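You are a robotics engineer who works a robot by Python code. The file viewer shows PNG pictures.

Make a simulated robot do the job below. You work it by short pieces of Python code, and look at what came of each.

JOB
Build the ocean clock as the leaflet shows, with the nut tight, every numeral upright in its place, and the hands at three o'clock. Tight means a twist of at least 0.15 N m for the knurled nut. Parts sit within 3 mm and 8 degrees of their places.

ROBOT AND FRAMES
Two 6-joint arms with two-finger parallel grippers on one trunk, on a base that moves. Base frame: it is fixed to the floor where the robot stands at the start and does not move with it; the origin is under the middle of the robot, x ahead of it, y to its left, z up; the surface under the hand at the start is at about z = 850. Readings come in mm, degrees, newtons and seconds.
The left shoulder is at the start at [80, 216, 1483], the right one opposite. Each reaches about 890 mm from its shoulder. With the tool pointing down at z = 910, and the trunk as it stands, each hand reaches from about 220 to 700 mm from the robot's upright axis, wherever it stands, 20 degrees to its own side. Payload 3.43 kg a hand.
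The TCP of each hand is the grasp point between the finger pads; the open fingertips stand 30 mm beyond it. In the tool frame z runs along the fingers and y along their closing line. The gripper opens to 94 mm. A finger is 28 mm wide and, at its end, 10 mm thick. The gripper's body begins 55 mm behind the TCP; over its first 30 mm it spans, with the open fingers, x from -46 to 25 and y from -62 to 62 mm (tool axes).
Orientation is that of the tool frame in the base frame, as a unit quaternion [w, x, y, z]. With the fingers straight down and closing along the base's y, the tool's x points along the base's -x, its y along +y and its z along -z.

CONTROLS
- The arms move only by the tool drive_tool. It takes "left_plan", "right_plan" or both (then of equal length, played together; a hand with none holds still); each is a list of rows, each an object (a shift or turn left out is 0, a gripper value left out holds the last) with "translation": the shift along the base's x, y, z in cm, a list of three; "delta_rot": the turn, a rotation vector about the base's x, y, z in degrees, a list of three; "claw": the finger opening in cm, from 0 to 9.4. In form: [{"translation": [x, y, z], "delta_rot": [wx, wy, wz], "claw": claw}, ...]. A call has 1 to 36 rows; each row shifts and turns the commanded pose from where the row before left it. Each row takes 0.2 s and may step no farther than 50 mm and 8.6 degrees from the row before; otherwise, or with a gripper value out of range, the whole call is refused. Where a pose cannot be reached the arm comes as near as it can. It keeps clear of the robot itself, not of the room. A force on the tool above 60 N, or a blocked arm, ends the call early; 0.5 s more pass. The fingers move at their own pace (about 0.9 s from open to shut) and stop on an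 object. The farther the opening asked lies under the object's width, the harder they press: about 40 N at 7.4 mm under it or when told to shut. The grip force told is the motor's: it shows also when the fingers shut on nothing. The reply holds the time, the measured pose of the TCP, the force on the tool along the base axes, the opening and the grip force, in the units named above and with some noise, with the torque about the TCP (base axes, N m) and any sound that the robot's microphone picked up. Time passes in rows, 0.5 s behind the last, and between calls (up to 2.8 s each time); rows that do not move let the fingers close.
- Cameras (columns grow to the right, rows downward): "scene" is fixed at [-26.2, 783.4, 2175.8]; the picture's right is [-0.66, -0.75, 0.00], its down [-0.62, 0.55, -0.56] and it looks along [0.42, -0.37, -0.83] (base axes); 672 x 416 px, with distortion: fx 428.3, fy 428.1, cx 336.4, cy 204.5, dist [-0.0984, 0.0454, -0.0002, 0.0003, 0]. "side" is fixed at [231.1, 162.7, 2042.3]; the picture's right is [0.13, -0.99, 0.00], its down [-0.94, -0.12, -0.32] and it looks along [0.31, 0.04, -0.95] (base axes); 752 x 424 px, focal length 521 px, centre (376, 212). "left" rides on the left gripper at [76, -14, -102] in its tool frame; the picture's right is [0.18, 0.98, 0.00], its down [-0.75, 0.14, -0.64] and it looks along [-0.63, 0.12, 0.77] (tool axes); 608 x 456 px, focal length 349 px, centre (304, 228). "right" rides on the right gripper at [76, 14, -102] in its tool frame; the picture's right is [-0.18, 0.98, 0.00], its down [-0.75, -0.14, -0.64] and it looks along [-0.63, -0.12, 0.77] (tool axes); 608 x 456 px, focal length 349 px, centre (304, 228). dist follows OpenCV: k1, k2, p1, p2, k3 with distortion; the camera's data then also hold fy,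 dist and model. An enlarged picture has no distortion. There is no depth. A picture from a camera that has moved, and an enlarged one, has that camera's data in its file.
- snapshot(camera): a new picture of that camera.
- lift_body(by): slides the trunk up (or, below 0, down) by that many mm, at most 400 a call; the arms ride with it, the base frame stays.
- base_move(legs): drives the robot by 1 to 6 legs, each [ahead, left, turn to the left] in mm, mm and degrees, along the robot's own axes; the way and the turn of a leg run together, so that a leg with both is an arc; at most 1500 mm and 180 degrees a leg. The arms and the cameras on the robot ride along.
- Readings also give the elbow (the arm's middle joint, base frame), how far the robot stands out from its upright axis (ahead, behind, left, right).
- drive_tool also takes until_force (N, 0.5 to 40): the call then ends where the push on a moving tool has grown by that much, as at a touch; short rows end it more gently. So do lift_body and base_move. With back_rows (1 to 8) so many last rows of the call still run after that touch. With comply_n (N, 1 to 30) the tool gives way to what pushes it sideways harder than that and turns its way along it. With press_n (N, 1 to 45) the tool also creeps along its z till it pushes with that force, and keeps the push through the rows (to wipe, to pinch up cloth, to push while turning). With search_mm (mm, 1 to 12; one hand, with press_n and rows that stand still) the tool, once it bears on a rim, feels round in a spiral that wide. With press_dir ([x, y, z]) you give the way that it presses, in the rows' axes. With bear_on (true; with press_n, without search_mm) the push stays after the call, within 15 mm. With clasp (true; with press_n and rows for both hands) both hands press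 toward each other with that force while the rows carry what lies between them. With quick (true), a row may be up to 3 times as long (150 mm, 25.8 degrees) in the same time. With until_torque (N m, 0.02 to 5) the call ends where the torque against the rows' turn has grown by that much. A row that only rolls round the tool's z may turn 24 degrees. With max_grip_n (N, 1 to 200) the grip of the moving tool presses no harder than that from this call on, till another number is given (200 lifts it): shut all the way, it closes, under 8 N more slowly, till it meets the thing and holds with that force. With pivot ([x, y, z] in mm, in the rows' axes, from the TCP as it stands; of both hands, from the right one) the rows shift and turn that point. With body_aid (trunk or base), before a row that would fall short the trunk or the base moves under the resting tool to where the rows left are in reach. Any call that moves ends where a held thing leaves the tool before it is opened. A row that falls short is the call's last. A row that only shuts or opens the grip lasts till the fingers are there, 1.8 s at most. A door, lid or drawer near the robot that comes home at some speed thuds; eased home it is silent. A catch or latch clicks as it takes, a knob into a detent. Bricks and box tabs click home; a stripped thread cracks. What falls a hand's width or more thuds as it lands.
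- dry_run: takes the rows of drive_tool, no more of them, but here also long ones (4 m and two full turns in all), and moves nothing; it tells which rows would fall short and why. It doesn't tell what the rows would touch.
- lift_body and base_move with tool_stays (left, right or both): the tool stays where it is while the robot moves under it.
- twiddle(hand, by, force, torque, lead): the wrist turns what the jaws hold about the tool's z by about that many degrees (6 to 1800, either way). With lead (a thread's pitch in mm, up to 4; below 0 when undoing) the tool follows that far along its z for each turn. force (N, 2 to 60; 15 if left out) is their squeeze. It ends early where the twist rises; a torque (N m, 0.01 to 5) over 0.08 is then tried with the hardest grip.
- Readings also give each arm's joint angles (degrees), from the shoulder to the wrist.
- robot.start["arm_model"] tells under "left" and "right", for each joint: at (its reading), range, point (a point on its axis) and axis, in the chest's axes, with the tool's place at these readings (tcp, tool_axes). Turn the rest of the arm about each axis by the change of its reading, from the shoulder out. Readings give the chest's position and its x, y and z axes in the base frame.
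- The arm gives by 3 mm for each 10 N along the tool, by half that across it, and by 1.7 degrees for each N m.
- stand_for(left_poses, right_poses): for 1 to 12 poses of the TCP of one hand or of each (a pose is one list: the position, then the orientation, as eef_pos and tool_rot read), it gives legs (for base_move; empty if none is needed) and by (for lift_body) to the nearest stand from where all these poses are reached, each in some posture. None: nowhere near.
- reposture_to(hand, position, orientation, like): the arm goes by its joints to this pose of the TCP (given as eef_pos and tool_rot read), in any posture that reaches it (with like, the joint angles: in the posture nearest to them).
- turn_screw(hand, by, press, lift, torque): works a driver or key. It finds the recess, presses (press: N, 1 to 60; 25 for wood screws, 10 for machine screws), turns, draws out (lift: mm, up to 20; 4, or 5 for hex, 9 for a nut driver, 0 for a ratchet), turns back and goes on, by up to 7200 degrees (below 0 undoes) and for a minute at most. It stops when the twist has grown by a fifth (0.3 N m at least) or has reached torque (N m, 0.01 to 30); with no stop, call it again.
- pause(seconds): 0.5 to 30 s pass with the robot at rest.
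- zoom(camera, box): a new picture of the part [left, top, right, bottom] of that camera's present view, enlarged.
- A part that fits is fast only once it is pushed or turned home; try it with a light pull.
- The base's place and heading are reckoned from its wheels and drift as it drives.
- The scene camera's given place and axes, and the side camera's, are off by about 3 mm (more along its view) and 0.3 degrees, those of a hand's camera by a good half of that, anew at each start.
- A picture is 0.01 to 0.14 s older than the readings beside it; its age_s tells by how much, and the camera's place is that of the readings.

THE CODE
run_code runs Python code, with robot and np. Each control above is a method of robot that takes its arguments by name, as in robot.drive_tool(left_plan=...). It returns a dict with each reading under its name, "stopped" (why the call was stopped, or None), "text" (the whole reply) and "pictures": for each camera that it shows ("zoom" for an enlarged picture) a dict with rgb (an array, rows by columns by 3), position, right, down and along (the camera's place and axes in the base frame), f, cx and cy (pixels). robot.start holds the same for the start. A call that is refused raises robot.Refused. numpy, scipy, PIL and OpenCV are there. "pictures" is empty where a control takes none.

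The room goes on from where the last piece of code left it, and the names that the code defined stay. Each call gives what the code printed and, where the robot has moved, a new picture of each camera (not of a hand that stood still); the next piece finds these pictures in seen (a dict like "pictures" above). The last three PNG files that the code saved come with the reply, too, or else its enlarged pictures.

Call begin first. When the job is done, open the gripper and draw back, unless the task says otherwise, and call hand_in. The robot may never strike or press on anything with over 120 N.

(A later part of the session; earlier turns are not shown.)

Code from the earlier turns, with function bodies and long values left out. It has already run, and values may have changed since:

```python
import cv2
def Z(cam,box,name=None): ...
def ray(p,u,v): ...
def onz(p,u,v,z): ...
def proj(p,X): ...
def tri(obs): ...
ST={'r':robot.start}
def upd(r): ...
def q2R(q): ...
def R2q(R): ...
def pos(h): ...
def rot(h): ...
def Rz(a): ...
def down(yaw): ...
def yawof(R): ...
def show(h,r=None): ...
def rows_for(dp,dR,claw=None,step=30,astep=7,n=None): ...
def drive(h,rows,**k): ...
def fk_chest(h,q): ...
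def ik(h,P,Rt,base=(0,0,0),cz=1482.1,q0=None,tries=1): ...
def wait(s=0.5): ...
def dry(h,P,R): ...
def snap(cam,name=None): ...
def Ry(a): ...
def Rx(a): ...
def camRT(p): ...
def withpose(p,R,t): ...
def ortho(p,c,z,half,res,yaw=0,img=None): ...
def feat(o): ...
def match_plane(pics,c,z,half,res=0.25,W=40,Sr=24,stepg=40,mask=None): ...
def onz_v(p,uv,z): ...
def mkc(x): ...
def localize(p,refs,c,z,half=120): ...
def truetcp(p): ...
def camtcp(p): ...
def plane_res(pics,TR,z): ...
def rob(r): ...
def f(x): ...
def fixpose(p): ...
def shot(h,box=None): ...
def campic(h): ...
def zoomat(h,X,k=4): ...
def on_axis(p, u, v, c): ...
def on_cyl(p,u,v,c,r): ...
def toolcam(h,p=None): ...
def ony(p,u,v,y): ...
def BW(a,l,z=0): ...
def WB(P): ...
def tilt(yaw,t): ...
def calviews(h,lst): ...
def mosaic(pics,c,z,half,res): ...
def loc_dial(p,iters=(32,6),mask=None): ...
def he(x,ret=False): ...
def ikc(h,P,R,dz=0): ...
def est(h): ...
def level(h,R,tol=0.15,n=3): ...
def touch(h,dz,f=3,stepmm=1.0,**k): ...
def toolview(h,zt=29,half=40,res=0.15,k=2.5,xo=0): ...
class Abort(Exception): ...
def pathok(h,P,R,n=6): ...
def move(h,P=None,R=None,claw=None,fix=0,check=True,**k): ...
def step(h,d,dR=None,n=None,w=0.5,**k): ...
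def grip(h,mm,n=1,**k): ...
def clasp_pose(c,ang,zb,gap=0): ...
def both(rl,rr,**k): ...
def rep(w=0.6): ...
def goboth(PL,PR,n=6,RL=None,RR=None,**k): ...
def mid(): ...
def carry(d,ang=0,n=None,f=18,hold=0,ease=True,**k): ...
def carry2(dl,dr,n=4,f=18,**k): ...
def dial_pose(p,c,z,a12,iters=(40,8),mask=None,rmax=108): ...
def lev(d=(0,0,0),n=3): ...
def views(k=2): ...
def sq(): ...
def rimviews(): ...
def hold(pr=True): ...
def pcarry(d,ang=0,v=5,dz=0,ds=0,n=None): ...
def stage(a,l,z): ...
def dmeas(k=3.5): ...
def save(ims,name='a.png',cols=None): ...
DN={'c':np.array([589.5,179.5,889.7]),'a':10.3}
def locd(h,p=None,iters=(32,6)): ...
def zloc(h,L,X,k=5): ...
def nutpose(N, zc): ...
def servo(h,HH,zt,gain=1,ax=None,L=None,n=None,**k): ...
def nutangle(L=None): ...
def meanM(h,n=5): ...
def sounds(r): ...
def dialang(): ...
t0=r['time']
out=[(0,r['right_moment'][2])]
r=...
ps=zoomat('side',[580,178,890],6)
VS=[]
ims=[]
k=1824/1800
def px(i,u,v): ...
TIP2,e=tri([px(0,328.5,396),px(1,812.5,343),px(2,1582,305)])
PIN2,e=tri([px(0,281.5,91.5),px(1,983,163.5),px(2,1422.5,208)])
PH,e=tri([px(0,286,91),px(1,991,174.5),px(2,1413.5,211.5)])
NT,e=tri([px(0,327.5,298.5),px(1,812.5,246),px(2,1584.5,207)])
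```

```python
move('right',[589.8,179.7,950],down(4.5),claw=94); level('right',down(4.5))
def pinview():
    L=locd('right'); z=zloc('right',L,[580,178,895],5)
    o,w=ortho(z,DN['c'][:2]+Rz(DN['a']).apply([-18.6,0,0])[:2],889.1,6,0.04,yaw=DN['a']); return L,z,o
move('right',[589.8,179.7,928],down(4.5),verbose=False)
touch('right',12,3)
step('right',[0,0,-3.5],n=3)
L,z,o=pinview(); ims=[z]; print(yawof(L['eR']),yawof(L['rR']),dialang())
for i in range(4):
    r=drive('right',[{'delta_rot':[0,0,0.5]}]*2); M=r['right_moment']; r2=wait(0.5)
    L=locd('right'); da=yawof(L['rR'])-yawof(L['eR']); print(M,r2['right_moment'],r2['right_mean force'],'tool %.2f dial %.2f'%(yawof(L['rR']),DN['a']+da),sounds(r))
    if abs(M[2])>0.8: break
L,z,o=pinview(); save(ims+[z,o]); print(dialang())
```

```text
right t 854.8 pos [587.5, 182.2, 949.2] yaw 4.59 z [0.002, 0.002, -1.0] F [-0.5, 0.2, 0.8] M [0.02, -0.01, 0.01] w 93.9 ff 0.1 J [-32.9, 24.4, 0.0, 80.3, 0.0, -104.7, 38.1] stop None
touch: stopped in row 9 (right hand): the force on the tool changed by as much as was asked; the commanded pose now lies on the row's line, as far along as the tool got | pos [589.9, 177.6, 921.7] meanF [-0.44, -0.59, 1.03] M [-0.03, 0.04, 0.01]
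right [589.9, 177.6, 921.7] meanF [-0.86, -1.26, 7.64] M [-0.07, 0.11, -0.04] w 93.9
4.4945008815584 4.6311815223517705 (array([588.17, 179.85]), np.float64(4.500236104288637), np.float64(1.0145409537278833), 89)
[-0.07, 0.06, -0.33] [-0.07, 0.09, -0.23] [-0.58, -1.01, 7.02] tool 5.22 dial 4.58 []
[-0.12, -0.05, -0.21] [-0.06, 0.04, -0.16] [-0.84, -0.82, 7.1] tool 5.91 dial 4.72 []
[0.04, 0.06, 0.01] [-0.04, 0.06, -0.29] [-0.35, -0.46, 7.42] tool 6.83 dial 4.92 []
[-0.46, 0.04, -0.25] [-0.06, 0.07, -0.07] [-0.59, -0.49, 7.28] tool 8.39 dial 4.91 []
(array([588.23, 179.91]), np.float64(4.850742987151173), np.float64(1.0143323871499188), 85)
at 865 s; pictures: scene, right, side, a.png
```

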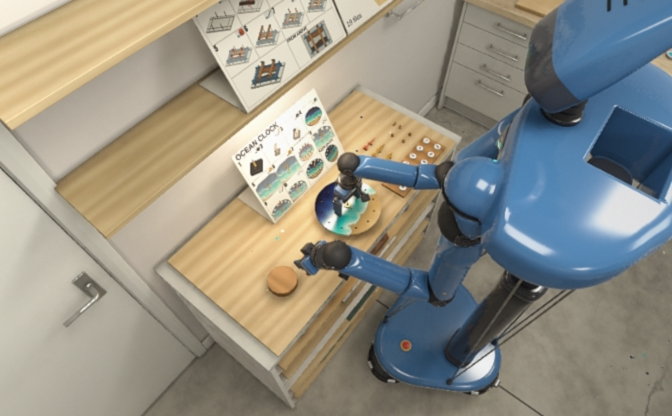

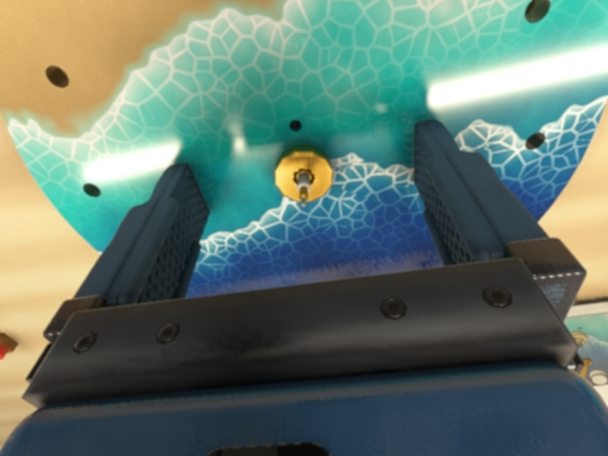

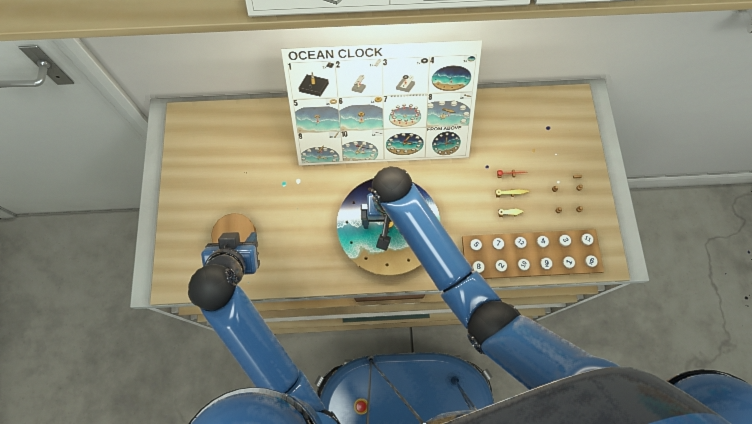

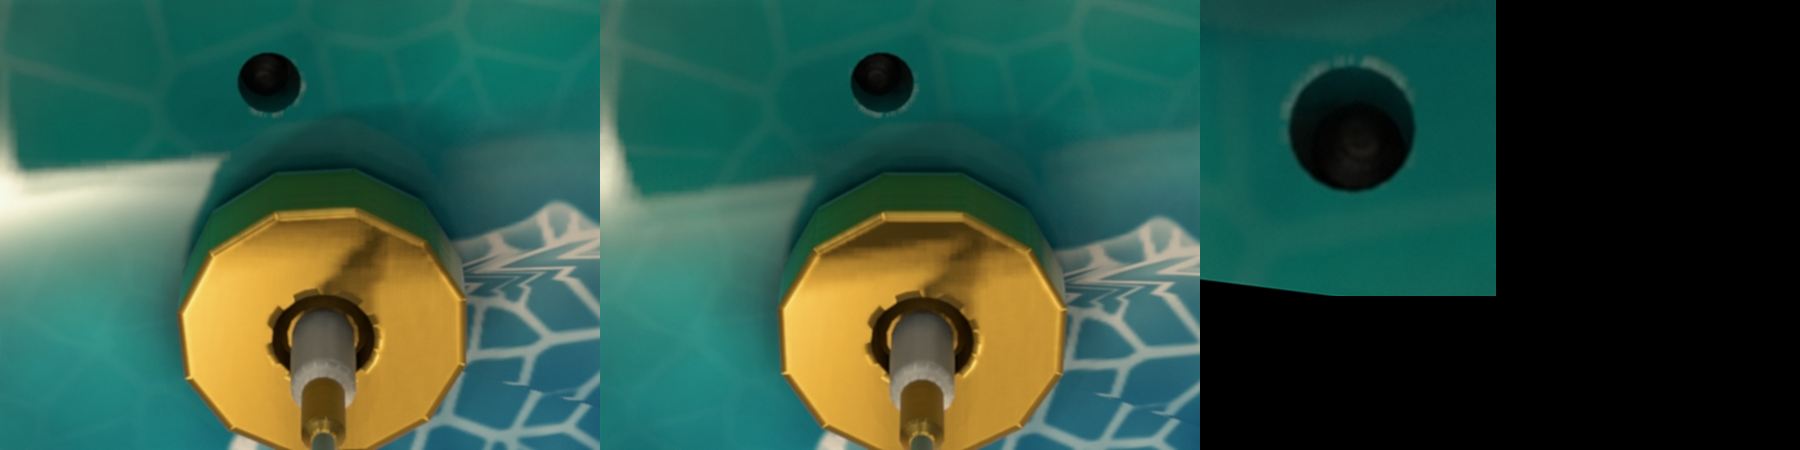

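```python
step('right',[0,0,8],n=2); move('right',[589.8,179.7,962],down(10),claw=70,verbose=False)
TL=6; C=np.array([589.4,178.9])
PL,RL=clasp_pose(C,97,882.5,gap=8); PR,RR=clasp_pose(C,277,882.5,gap=8); print(PL,PR,ikc('left',PL,RL))
move('right',PR+[0,0,55],RR); move('right',PR+[0,0,25],RR,verbose=False)
move('left',BW(580,300,975),tilt(-30,10),claw=70); move('left',PL+[0,0,55],RL); move('left',PL+[0,0,25],RL,verbose=False)
level('left',RL); level('right',RR)
goboth(PL+[0,0,1],PR+[0,0,1],n=6,until_force=3); rep()
ul=Rz(97).apply([1,0,0])
for h,s in (('left',-1),('right',1)):
    step(h,s*ul*10,n=10,until_force=1.5)
save(rimviews())
```

```text
right [589.5, 178.5, 925.7] meanF [-0.19, -0.17, -0.1] M [0.0, -0.02, 0.0] w 93.9
[572.86 313.6  902.03] [605.94  44.2  902.03] (np.float64(0.0), array([  -1.,   11.,    0.,   91.,    6., -102.,  -90.]))
right t 871.7 pos [605.4, 45.2, 957.3] yaw 96.75 z [-0.015, 0.104, -0.994] F [-0.7, 0.1, -0.1] M [0.01, 0.02, 0.0] w 70.1 ff 0.1 J [-15.3, 13.4, 0.0, 98.0, 6.1, -109.6, -69.6] stop None
left t 876.3 pos [518.0, 396.6, 975.9] yaw -30.05 z [0.151, -0.092, -0.984] F [0.1, 0.3, 0.2] M [-0.02, -0.01, -0.02] w 70.0 ff 0.0 J [13.7, 5.2, 0.0, 111.5, 8.9, -110.6, -49.8] stop None
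left t 879.5 pos [573.0, 312.7, 954.8] yaw -82.86 z [0.011, -0.103, -0.995] F [-0.1, 0.9, -0.3] M [-0.01, 0.0, -0.02] w 70.0 ff 0.1 J [-0.8, 13.3, 0.0, 97.7, 6.3, -111.1, -89.4] stop None
left [574.0, 314.0, 903.4] F [-0.03, 0.02, -0.01] M [-0.02, -0.01, 0.01] w 70.0
right [604.1, 45.1, 902.6] F [0.54, 0.22, 0.0] M [-0.03, 0.03, -0.01] w 70.1
stopped: stopped in row 7 (left hand): the force on the tool changed by as much as was asked; the commanded pose now lies on the row's line, as far along as the tool got
left [574.1, 308.1, 902.0] meanF [-0.01, -0.24, 0.06] M [0.02, 0.05, 0.0] w 70.0
stopped: stopped in row 7 (right hand): the force on the tool changed by as much as was asked; the commanded pose now lies on the row's line, as far along as the tool got
right [604.2, 49.6, 902.6] meanF [-0.13, -0.19, 0.04] M [-0.01, 0.02, -0.02] w 70.1
at 895 s; pictures: scene, right, left, side, a.png
```

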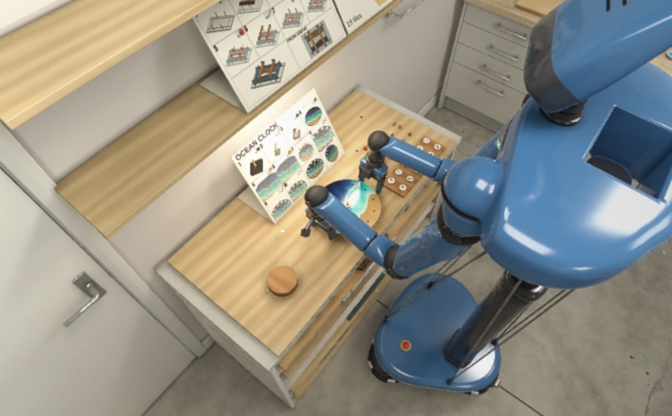

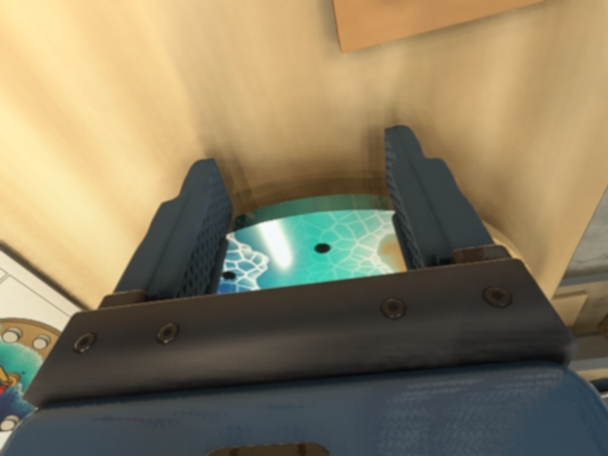

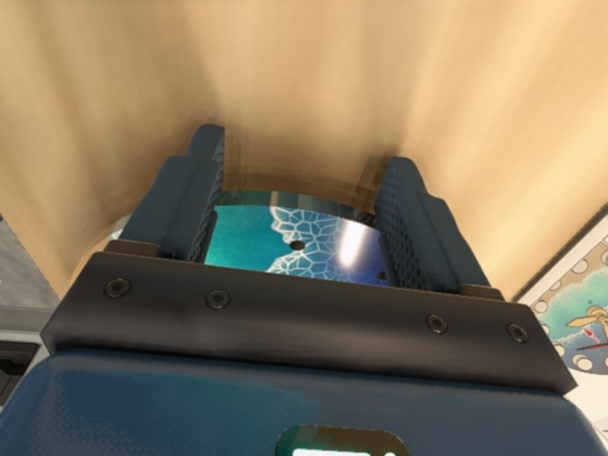

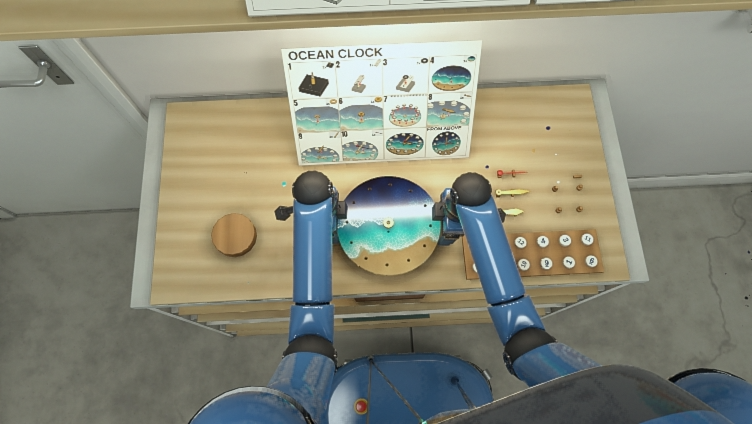

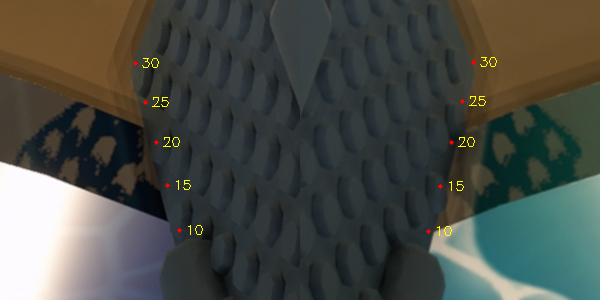

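```python
for i in range(5):
    pcarry([0,0,0],ds=1.5); hold()
    if sq()>8.5: break
def dtorque():
    r=ST['r']; return sum(np.cross(pos(h)-np.r_[C,886],r[h+'_mean force'])[2]+r[h+'_moment'][2]*1000 for h in ('left','right'))/1000
def centreview():
    ps=zoomat('side',[582,178,890],6); return ortho(ps,[582,179],891,22,0.1,yaw=10)[0]
ims=[centreview()]; print(dtorque(),dialang())
for i in range(4):
    r=pcarry([0,0,0],ang=1.0,n=3); hold(); D=dialang(); print('torque %.2f'%dtorque(),D,sounds(r))
    if abs(dtorque())>1.0: break
ims.append(centreview()); save(ims)
```

```text
mid [588.9  179.   886.88] dz -0.9 sq 4.2 net [-0.35 -0.11  1.34] Fz 0.24 1.1 Mz -0.05 0.04 gap 260.0
mid [588.78 178.96 886.78] dz -0.8 sq 7.3 net [0.63 0.88 1.93] Fz 1.05 0.88 Mz -0.03 0.0 gap 259.7
mid [588.74 178.95 886.83] dz -0.8 sq 11.4 net [0.44 0.95 1.85] Fz 0.54 1.31 Mz -0.1 0.11 gap 259.5
0.12380400000000029 (array([588.12, 179.9 ]), np.float64(4.7698812226413985), np.float64(1.0138193356214986), 191)
mid [589.66 178.47 886.38] dz 2.0 sq 12.6 net [-0.18  0.77 -1.39] Fz -0.2 -1.19 Mz -0.14 0.14 gap 259.0
torque 0.08 (array([588.56, 179.64]), np.float64(5.572866706477239), np.float64(1.0139339204368825), 198) []
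mid [588.82 178.59 887.4 ] dz 0.4 sq 12.1 net [-0.95  0.52 -1.12] Fz -0.19 -0.93 Mz -0.18 0.16 gap 259.7
torque -0.03 (array([588.6 , 179.46]), np.float64(6.595857416011739), np.float64(1.0139414136173674), 199) []
mid [589.78 177.5  886.52] dz 0.5 sq 11.9 net [-0.47  0.21 -0.35] Fz 0.14 -0.49 Mz -0.21 0.1 gap 260.5
torque -0.17 (array([588.48, 179.71]), np.float64(7.4245762510865365), np.float64(1.0138897783349832), 201) []
mid [589.17 178.69 887.3 ] dz 2.7 sq 11.7 net [-1.65  0.57  1.26] Fz 0.16 1.1 Mz -0.29 -0.06 gap 261.3
torque -0.74 (array([588.28, 179.84]), np.float64(8.15082762507496), np.float64(1.0137584792808183), 197) []
at 905 s; pictures: scene, right, left, side, a.png
```

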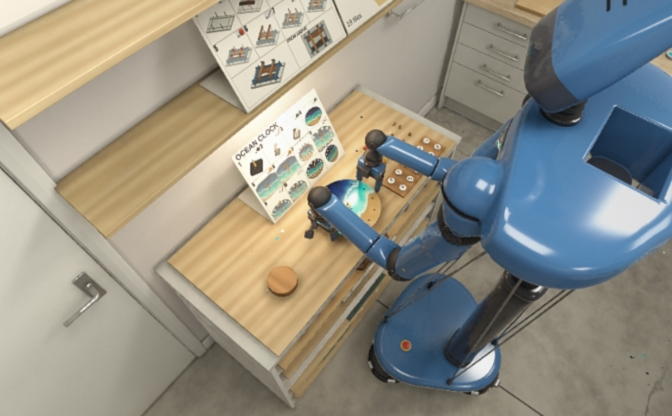

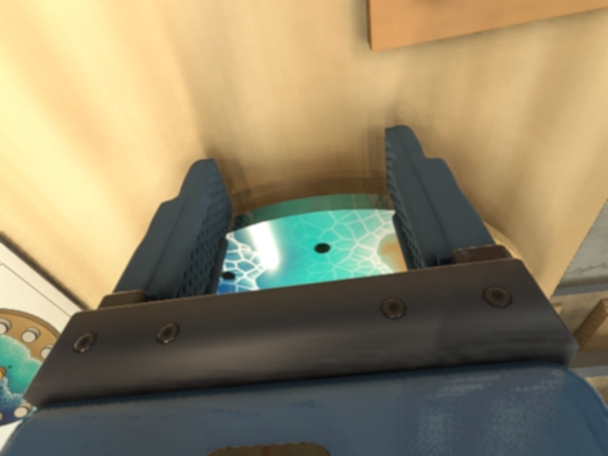

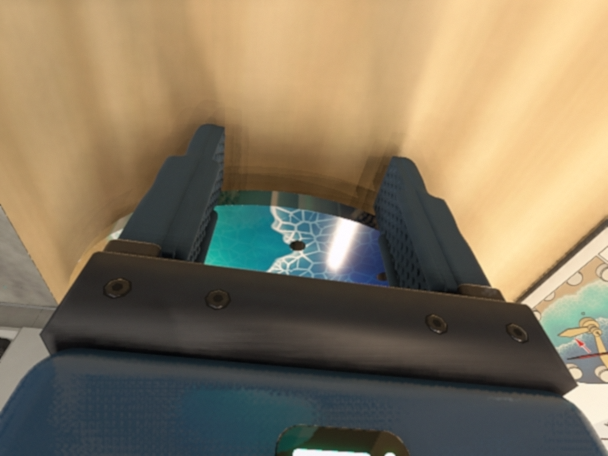

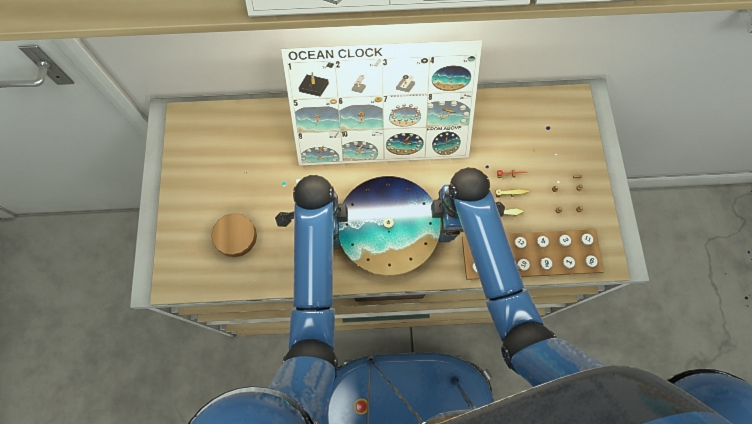

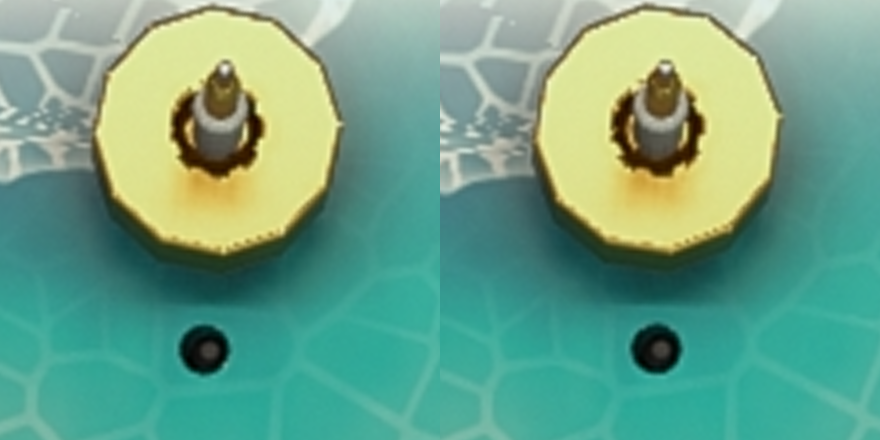

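```python
pcarry([0,0,0],ang=-0.8,n=2); hold()
pcarry([0,0,0],ds=-6,n=3); pcarry([0,0,0],ds=-8,n=3); hold()
both(rows_for([0,0,55],None,n=5),rows_for([0,0,55],None,n=5)); wait(0.5)
move('left',BW(590,330,965),rot('left'),verbose=False)
D=dialang(); print(D); DN['a']=D[1]
move('right',[589.8,179.7,962],down(-40),claw=34); level('right',down(-40))
L=locd('right'); print(L['ep']-L['rp'],yawof(L['eR'])-yawof(L['rR']))
AX=np.array([589.8,179.7])
o,L=nutangle(L); save([o]); print(yawof(L['eR']))
```

```text
mid [588.41 179.49 887.4 ] dz 2.1 sq 11.7 net [-0.84 -1.28  0.72] Fz 0.53 0.19 Mz -0.06 0.12 gap 259.8
mid [588.94 177.94 887.03] dz 1.2 sq -0.0 net [ 0.39  0.21 -0.62] Fz -0.37 -0.25 Mz 0.0 -0.04 gap 280.6
(array([588.33, 179.94]), np.float64(7.745328233261663), np.float64(1.0138696104957658), 211)
right t 919.8 pos [589.3, 180.1, 961.3] yaw -39.88 z [-0.003, 0.003, -1.0] F [-0.5, 0.0, 0.0] M [-0.01, 0.0, 0.01] w 34.2 ff 0.1 J [-32.6, 24.7, 0.0, 82.1, 0.2, -106.9, 82.2] stop None
[-0.58 -0.15 -1.06] -0.05302550101909986
-39.79720771528188
at 923 s; pictures: scene, right, left, side, a.png
```

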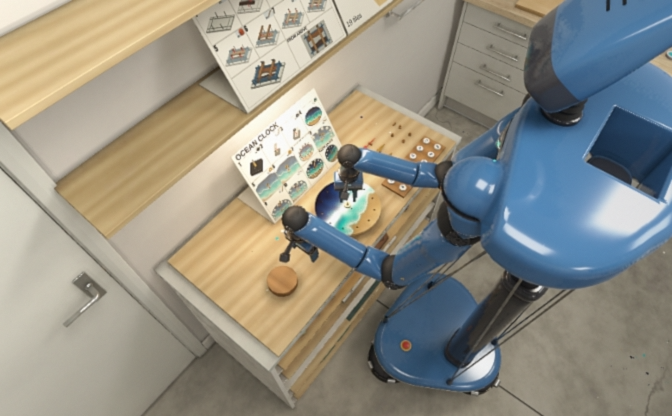

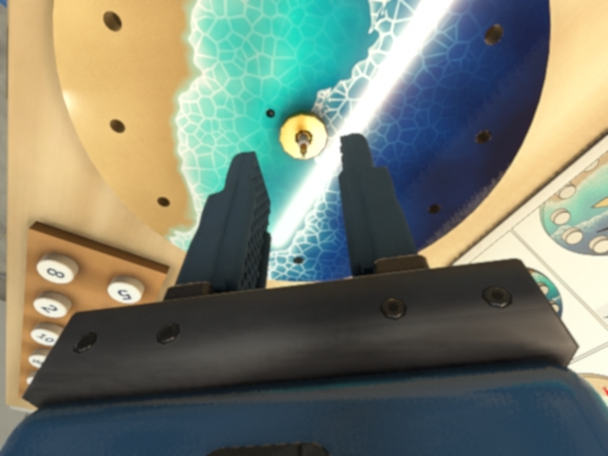

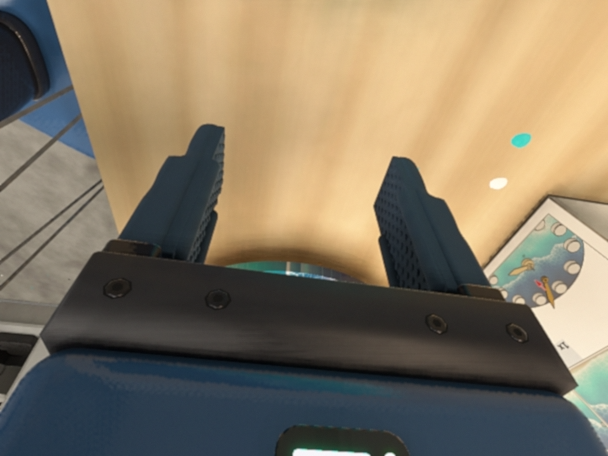

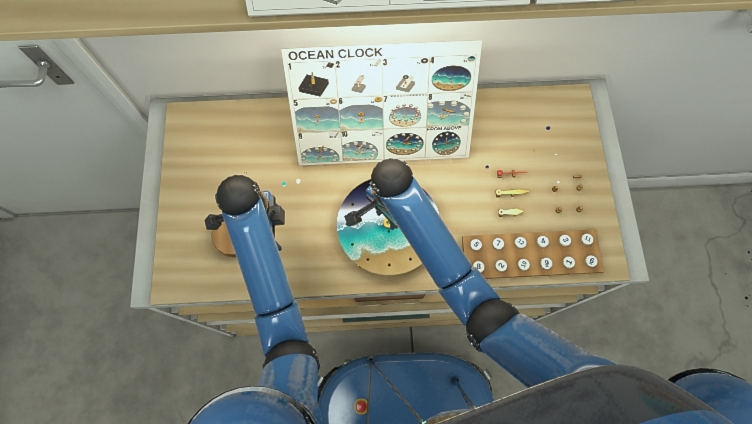

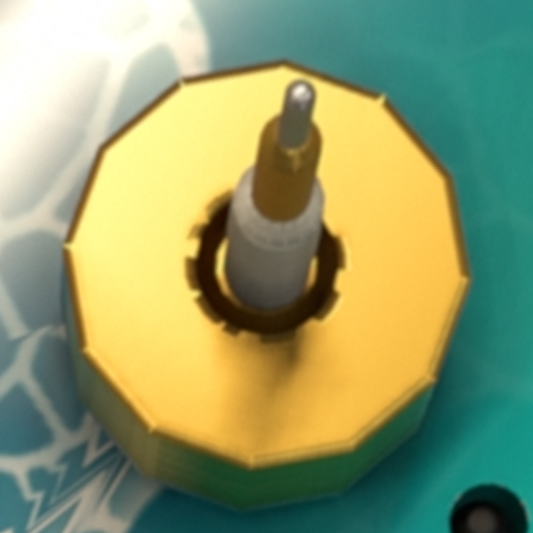

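```python
move('right',[589.8,179.7,945],down(-59.4),verbose=False); level('right',down(-59.4))
L,r=servo('right',np.zeros(3),927,until_force=3)
L,r=servo('right',np.zeros(3),923.0,L=L,n=2,until_force=3)
drive('right',[{'claw':0}],max_grip_n=40); grip('right',0,n=2)
def dialrel():
    L=locd('right',iters=(48,12,6)); return DN['a']+((yawof(L['rR'])-yawof(L['eR'])+180)%360-180)
for i in range(8):
    r=drive('right',[{'delta_rot':[0,0,5],'translation':[0,0,0.125*5/360]}]*6); M=r['right_moment'][2]; r2=wait(0.5)
    print(i,M,r2['right_moment'][2],r2['right_mean force'],r2['right_gripper_width'],'tool %.1f'%yawof(rot('right')),'dial %.2f'%dialrel(),sounds(r),r['stopped'])
    if abs(M)<0.035 and i>1: break
```

```text
right [589.5, 179.0, 928.0] meanF [-0.13, -0.32, -0.26] M [-0.01, -0.01, 0.0] w 34.2
  at [589.82 179.98 927.63] off [-0.02 -0.28] tilt [0.26 0.49] yaw -59.00 74
right [589.3, 179.8, 922.6] meanF [-0.09, -0.06, 0.21] M [0.0, -0.02, 0.0] w 34.2
  at [589.65 179.45 923.25] off [0.15 0.25] tilt [0.16 0.54] yaw -59.02 68
grip right 22.8 39.7 [-0.74, -0.39, 1.1] [-0.01, -0.01, -0.04]
0 -0.24 -0.12 [-1.96, -2.41, -0.03] 22.2 tool -29.2 dial 9.88 [] None
1 -0.17 -0.04 [-0.76, -0.46, -0.07] 22.2 tool 0.6 dial 12.14 [] None
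2 -0.16 0.01 [-0.44, -0.3, 0.83] 22.3 tool 30.6 dial 12.31 [] None
3 -0.07 0.0 [-0.66, -0.2, 1.07] 22.2 tool 61.1 dial 12.46 [] None
4 -0.07 -0.02 [-0.36, -0.44, 1.94] 22.2 tool 90.8 dial 12.40 [] None
5 -0.04 0.01 [-1.13, 0.17, 0.86] 22.2 tool 120.9 dial 12.39 [] None
6 -0.04 -0.06 [-2.01, -2.45, 1.24] 22.2 tool 150.7 dial 12.37 [] None
7 -0.02 -0.01 [-0.8, -0.24, 0.78] 22.2 tool -179.2 dial 12.32 [] None
at 957 s; pictures: scene, right, side
```

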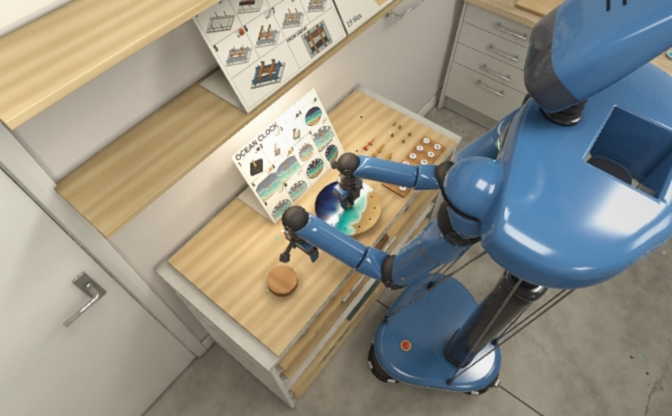

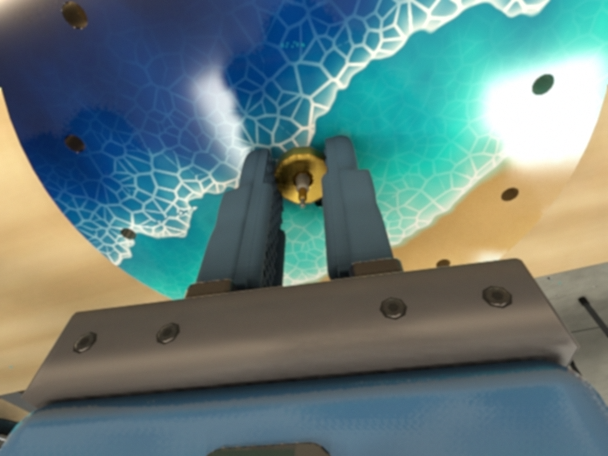

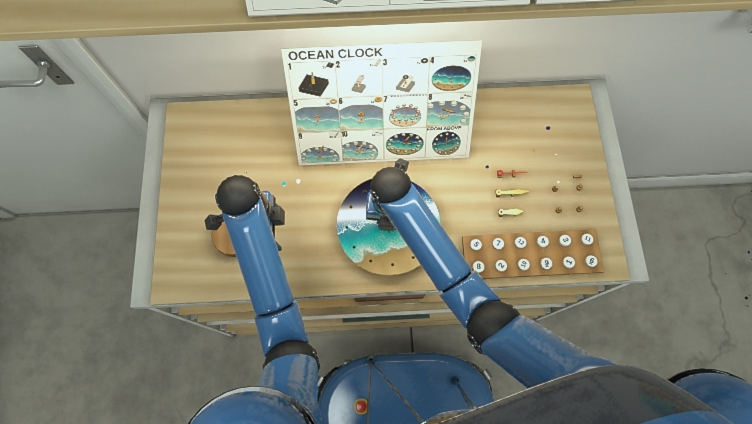

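```python
DN['a']=10
tot=0
for a in (60,60,30,30,15,15):
    n=int(a/5)
    r=drive('right',[{'delta_rot':[0,0,-5],'translation':[0,0,-0.125*5/360]}]*n); M=r['right_moment'][2]; r2=wait(0.5); tot+=a
    da=dialrel(); print(tot,M,r2['right_moment'][2],r2['right_mean force'],r2['right_gripper_width'],'tool %.1f'%yawof(rot('right')),'dial %.2f'%da,sounds(r),r['stopped'])
    if da<8.3 or M>0.3: break
DN['a']=da
L,z,o=pinview(); save([z,o])
```

```text
60 -0.02 0.02 [-0.12, 0.31, -0.04] 22.2 tool 120.8 dial 11.46 [] None
120 0.1 0.06 [-0.87, -0.19, -0.02] 22.2 tool 60.9 dial 9.89 [] None
150 0.15 0.05 [-0.95, -0.59, 0.66] 22.2 tool 30.9 dial 9.16 [] None
180 0.2 0.13 [-1.17, -0.52, -0.08] 22.2 tool 1.1 dial 7.63 [] None
at 972 s; pictures: scene, right, side, a.png
```

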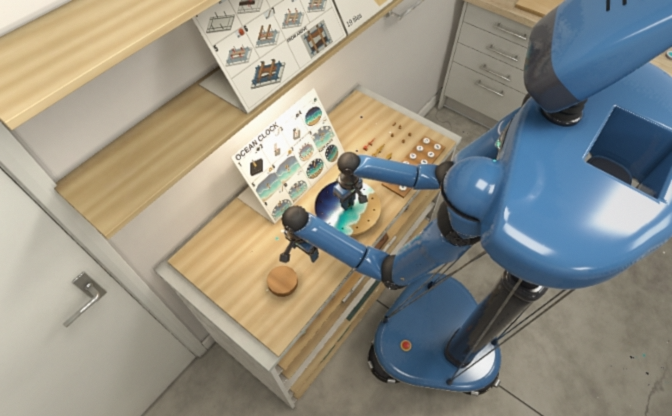

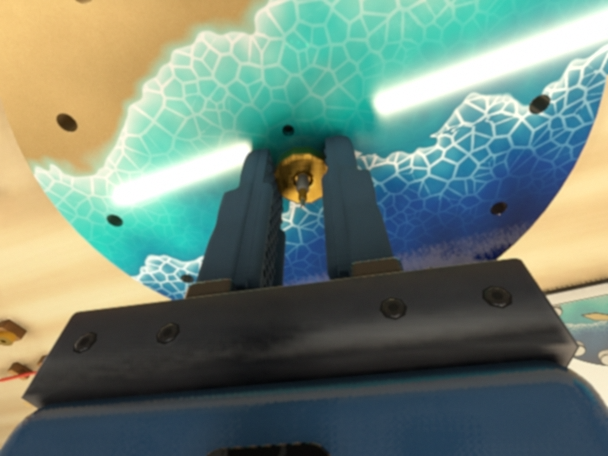

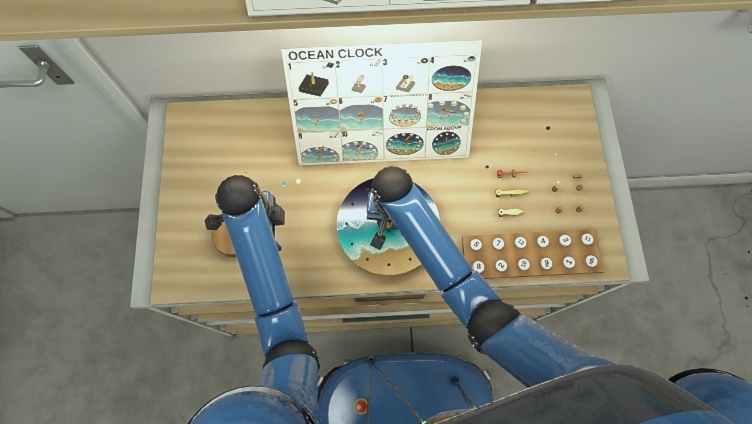

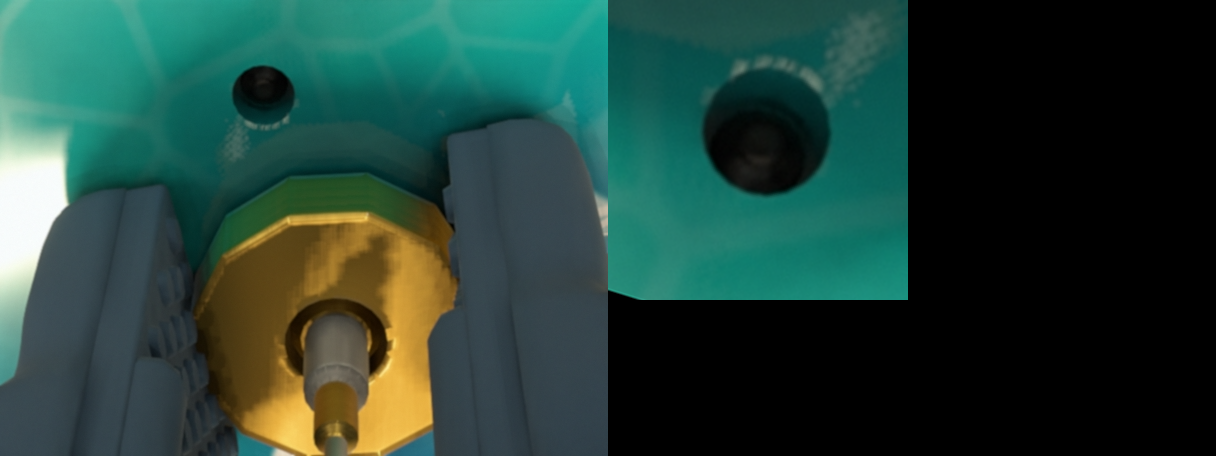

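```python
r=drive('right',[{'delta_rot':[0,0,5],'translation':[0,0,0.125*5/360]}]*5); wait(0.5); tot-=25; da=dialrel(); DN['a']=da; print(tot,da,yawof(rot('right')))
grip('right',34)
drive('right',[{'delta_rot':[0,0,15]}]*8); wait(0.5); show('right')
L,r=servo('right',np.zeros(3),923.2,n=1)
drive('right',[{'claw':0}],max_grip_n=40); grip('right',0,n=2)
Rb=tilt(145+180,40); tp=np.r_[AX,0]+Rz(145).apply([80,0,0])
def brake(z): return np.r_[tp[:2],z]-Rb.apply([12.5,0,30])
print(ikc('left',brake(891),Rb),ikc('left',brake(930),Rb))
move('left',brake(930)+Rz(145).apply([40,0,20]),Rb,claw=4)
move('left',brake(903),Rb)
touch('left',16,3); step('left',[0,0,-2.5],n=2)
print(dialrel())
```

```text
155 12.375344251772901 25.653122716956805
grip right 34.0 0.1 [-0.06, 0.11, -0.21] [-0.01, 0.01, -0.01]
right t 977.6 pos [589.5, 180.5, 923.0] yaw 145.81 z [-0.001, -0.004, -1.0] F [-0.5, -1.4, 0.2] M [0.01, -0.01, 0.0] w 34.0 ff 0.1 J [-32.7, 24.1, 0.0, 76.1, -0.1, -100.5, -103.4] stop None
right [588.7, 180.1, 923.9] meanF [0.53, 0.05, 0.3] M [-0.07, -0.01, 0.0] w 34.0
  at [589.58 180.16 922.93] off [ 0.22 -0.46] tilt [-0.13 -0.24] yaw 145.77 94
grip right 23.4 40.4 [-0.64, -0.57, -0.3] [-0.04, 0.07, -0.01]
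(np.float64(0.0), array([ -1., -15.,   0., 114.,  28., -70., -46.])) (np.float64(0.0), array([ -1., -14.,   0., 121.,  27., -76., -42.]))
left t 984.4 pos [483.8, 253.5, 983.6] yaw -34.72 z [0.527, -0.367, -0.766] F [0.3, -0.4, 0.2] M [-0.02, 0.0, 0.01] w 18.8 ff 0.0 J [5.6, -17.7, 0.0, 127.4, 29.8, -82.5, -46.5] stop None
left t 986.8 pos [516.3, 233.6, 931.8] yaw -35.02 z [0.527, -0.367, -0.767] F [0.3, -0.4, -0.3] M [0.01, 0.01, 0.03] w 3.4 ff 0.1 J [-1.0, -14.4, 0.0, 115.6, 27.7, -72.1, -45.4] stop None
touch: stopped in row 12 (left hand): the force on the tool changed by as much as was asked; the commanded pose now lies on the row's line, as far along as the tool got | pos [515.3, 232.4, 923.6] meanF [0.32, 0.1, 1.35] M [0.02, -0.04, -0.02]
left [515.3, 232.4, 923.5] meanF [-1.48, 2.01, 5.92] M [0.01, 0.03, -0.01] w 3.4
12.281334684416123
at 991 s; pictures: scene, right, left, side
```

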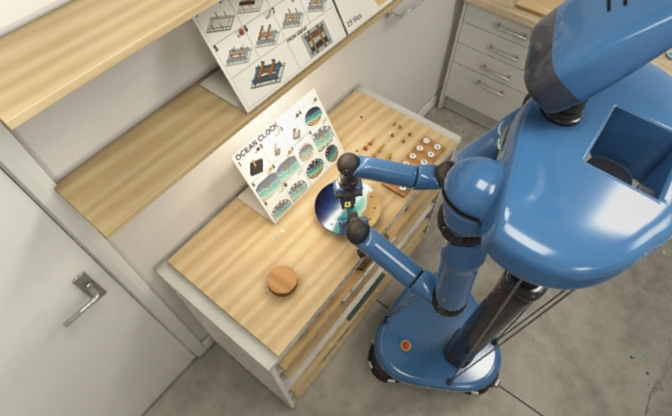

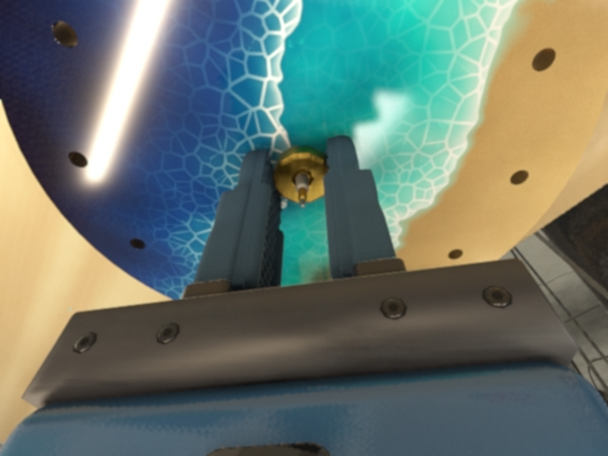

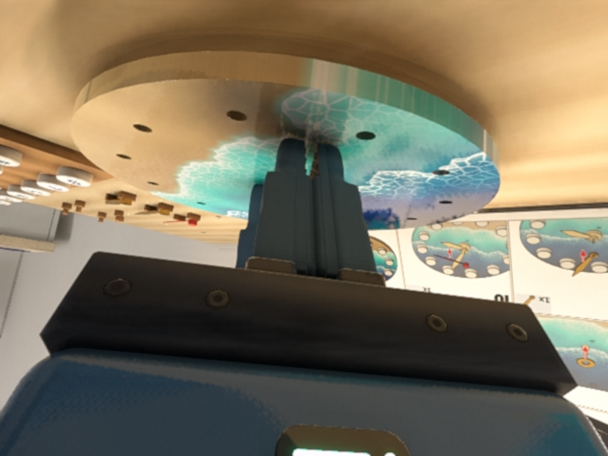

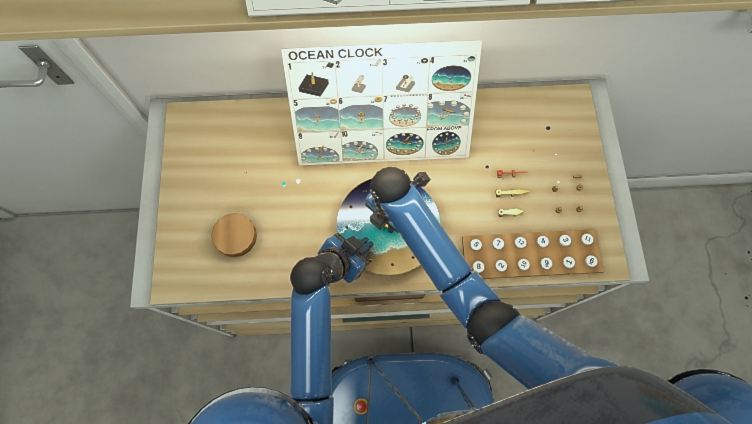

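```python
tg=Rz(145+90).apply([1,0,0]); da=12.28
for a in (10,15,15,15,10,5):
    n=max(3,int(a/4)); d=tg*np.radians(np.clip(8.9-da,-3.4,1))*80
    if np.linalg.norm(d)<0.5: d=d*0
    r=both(rows_for(d,None,n=n),[{'delta_rot':[0,0,-a/n],'translation':[0,0,-0.125*a/n/360]}]*n); M=r['right_moment'][2]; r2=wait(0.5); tot+=a
    da=dialrel(); DN['a']=da; print(tot,M,r2['right_moment'][2],r2['right_mean force'],r2['right_gripper_width'],'L',r2['left_mean force'],'tool %.1f'%yawof(rot('right')),'dial %.2f'%da,sounds(r))
    if M>0.33: break
L,z,o=pinview(); save([z,o])
```

```text
165 0.46 0.25 [1.67, 1.76, 0.08] 23.6 L [-3.03, -1.93, 8.17] tool 136.1 dial 8.99 []
at 993 s; pictures: scene, right, left, side, a.png
```

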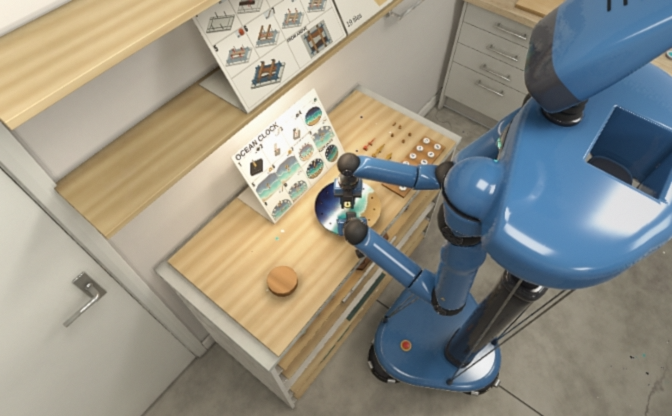

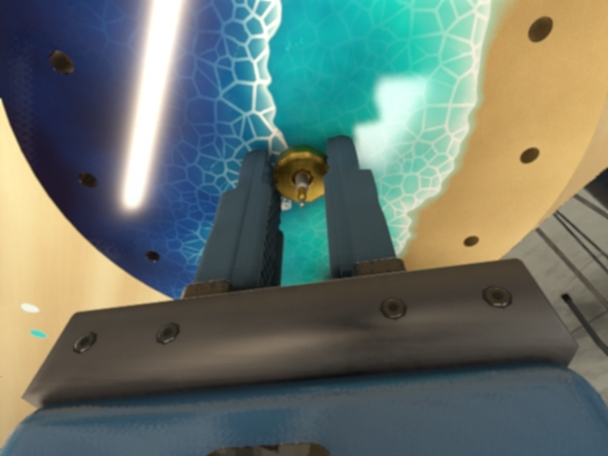

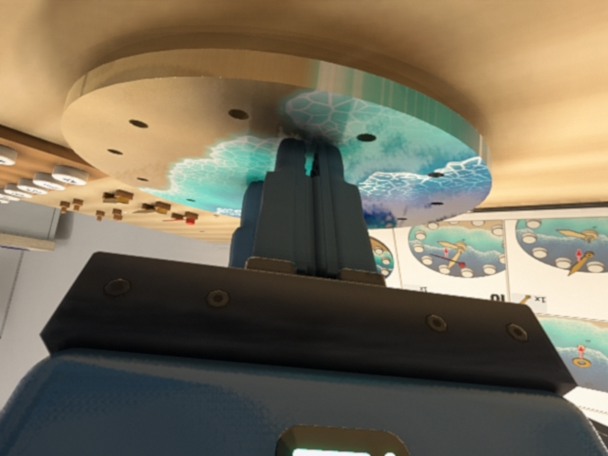

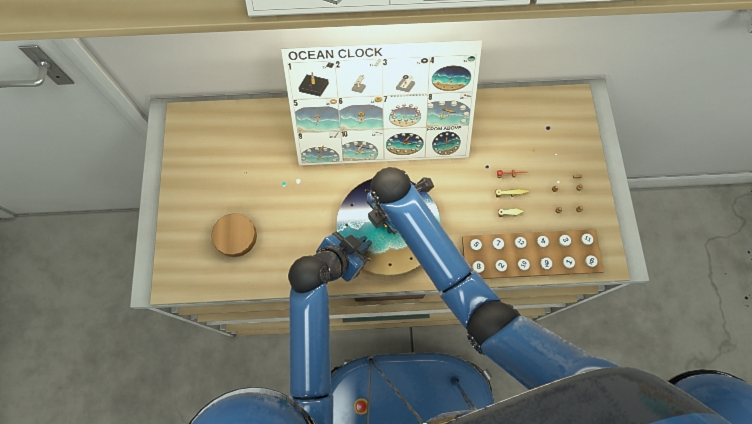

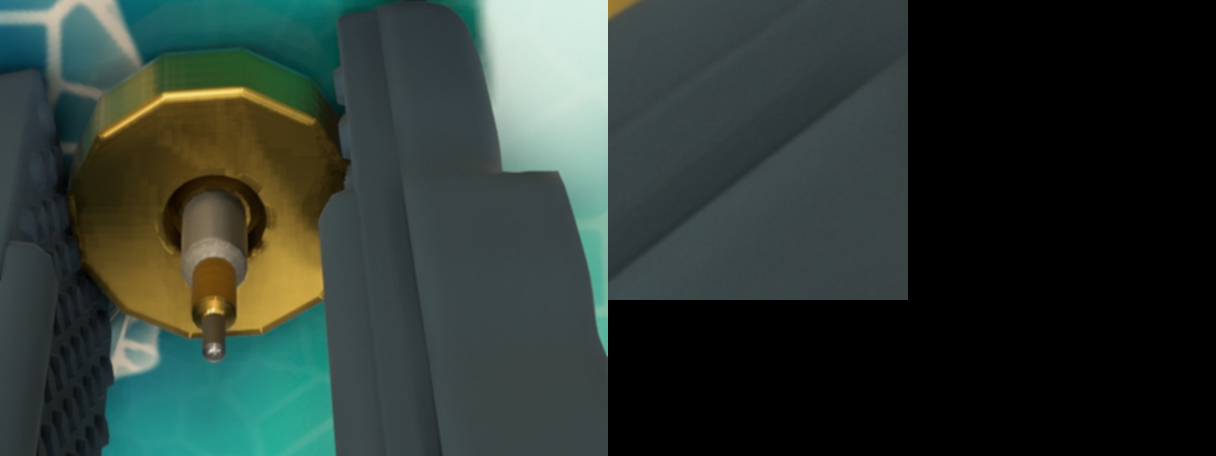

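```python
for a in (5,5,10,10):
    n=max(3,int(a/3))
    r=drive('right',[{'delta_rot':[0,0,-a/n],'translation':[0,0,-0.125*a/n/360]}]*n); M=r['right_moment'][2]; r2=wait(0.5); tot+=a
    da=dialrel(); DN['a']=da; print(tot,M,r2['right_moment'][2],r2['right_mean force'],r2['right_gripper_width'],'L',r2['left_mean force'],'tool %.1f'%yawof(rot('right')),'dial %.2f'%da,sounds(r))
    if M>0.4: break
o,L=nutangle(); save([o])
```

```text
170 0.34 0.24 [0.57, 3.68, 0.08] 23.7 L [-2.35, -2.57, 8.18] tool 131.2 dial 9.05 []
175 0.34 0.15 [1.63, 1.57, 0.0] 23.7 L [-2.73, -1.86, 7.88] tool 126.0 dial 9.06 []
185 0.11 0.1 [1.65, 1.92, 0.07] 23.3 L [-2.26, -1.49, 8.15] tool 115.7 dial 9.09 []
195 0.16 0.16 [2.83, 2.84, -0.1] 22.4 L [-2.61, -1.79, 8.32] tool 105.8 dial 9.07 []
at 998 s; pictures: scene, right, side, a.png
```

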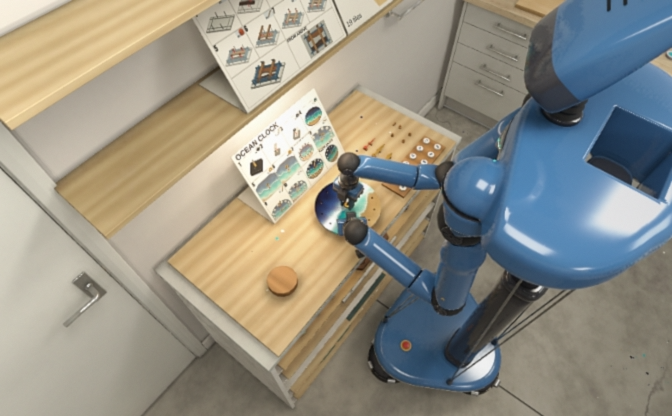

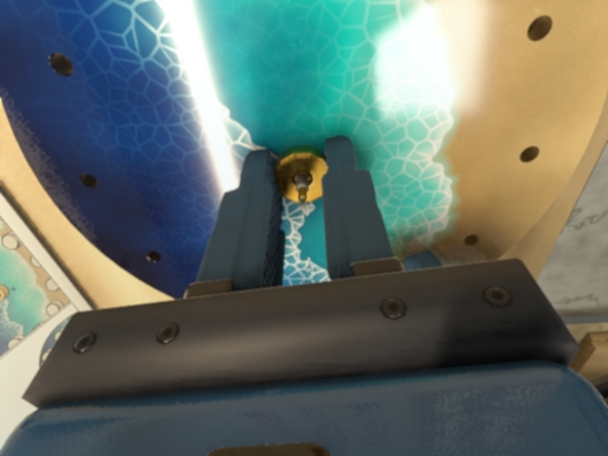

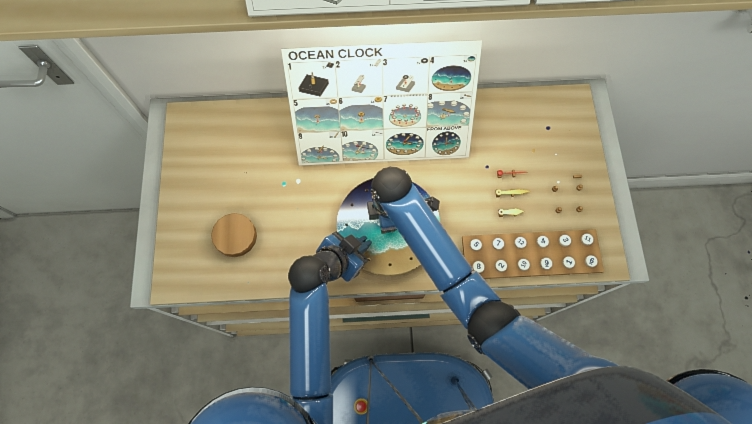

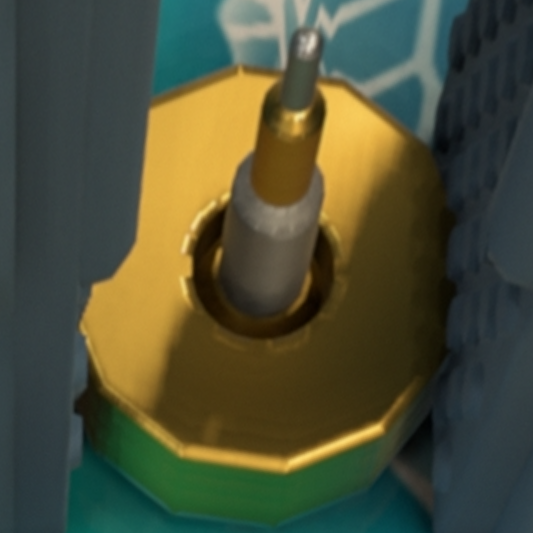

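```python
ims=[o]
for a in (7,7,7,7):
    n=4
    r=drive('right',[{'delta_rot':[0,0,-a/n],'translation':[0,0,-0.125*a/n/360]}]*n); M=r['right_moment'][2]; r2=wait(0.5); tot+=a
    o,L=nutangle(); ims.append(o); da=DN['a']+yawof(L['rR'])-yawof(L['eR'])
    print(tot,M,r2['right_moment'][2],r2['right_mean force'],r2['right_gripper_width'],'tool %.1f'%yawof(rot('right')),'dial %.2f'%da,sounds(r),[k for k in r if k not in robot.start and 'force' not in k])
    if M>0.42: break
save([cv2.resize(i,None,fx=0.66,fy=0.66) for i in ims])
```

```text
202 0.35 0.2 [2.23, 1.04, -0.05] 22.4 tool 99.3 dial 9.00 [] ["right joints allow a turn about the tool's z of", 'stops so far']
209 0.27 0.2 [3.24, -0.51, -0.47] 22.3 tool 92.1 dial 9.02 [] ["right joints allow a turn about the tool's z of", 'stops so far']
216 0.52 0.24 [2.15, 1.2, -0.56] 22.3 tool 85.2 dial 8.80 [] ["right joints allow a turn about the tool's z of", 'stops so far']
at 1003 s; pictures: scene, right, side, a.png
```

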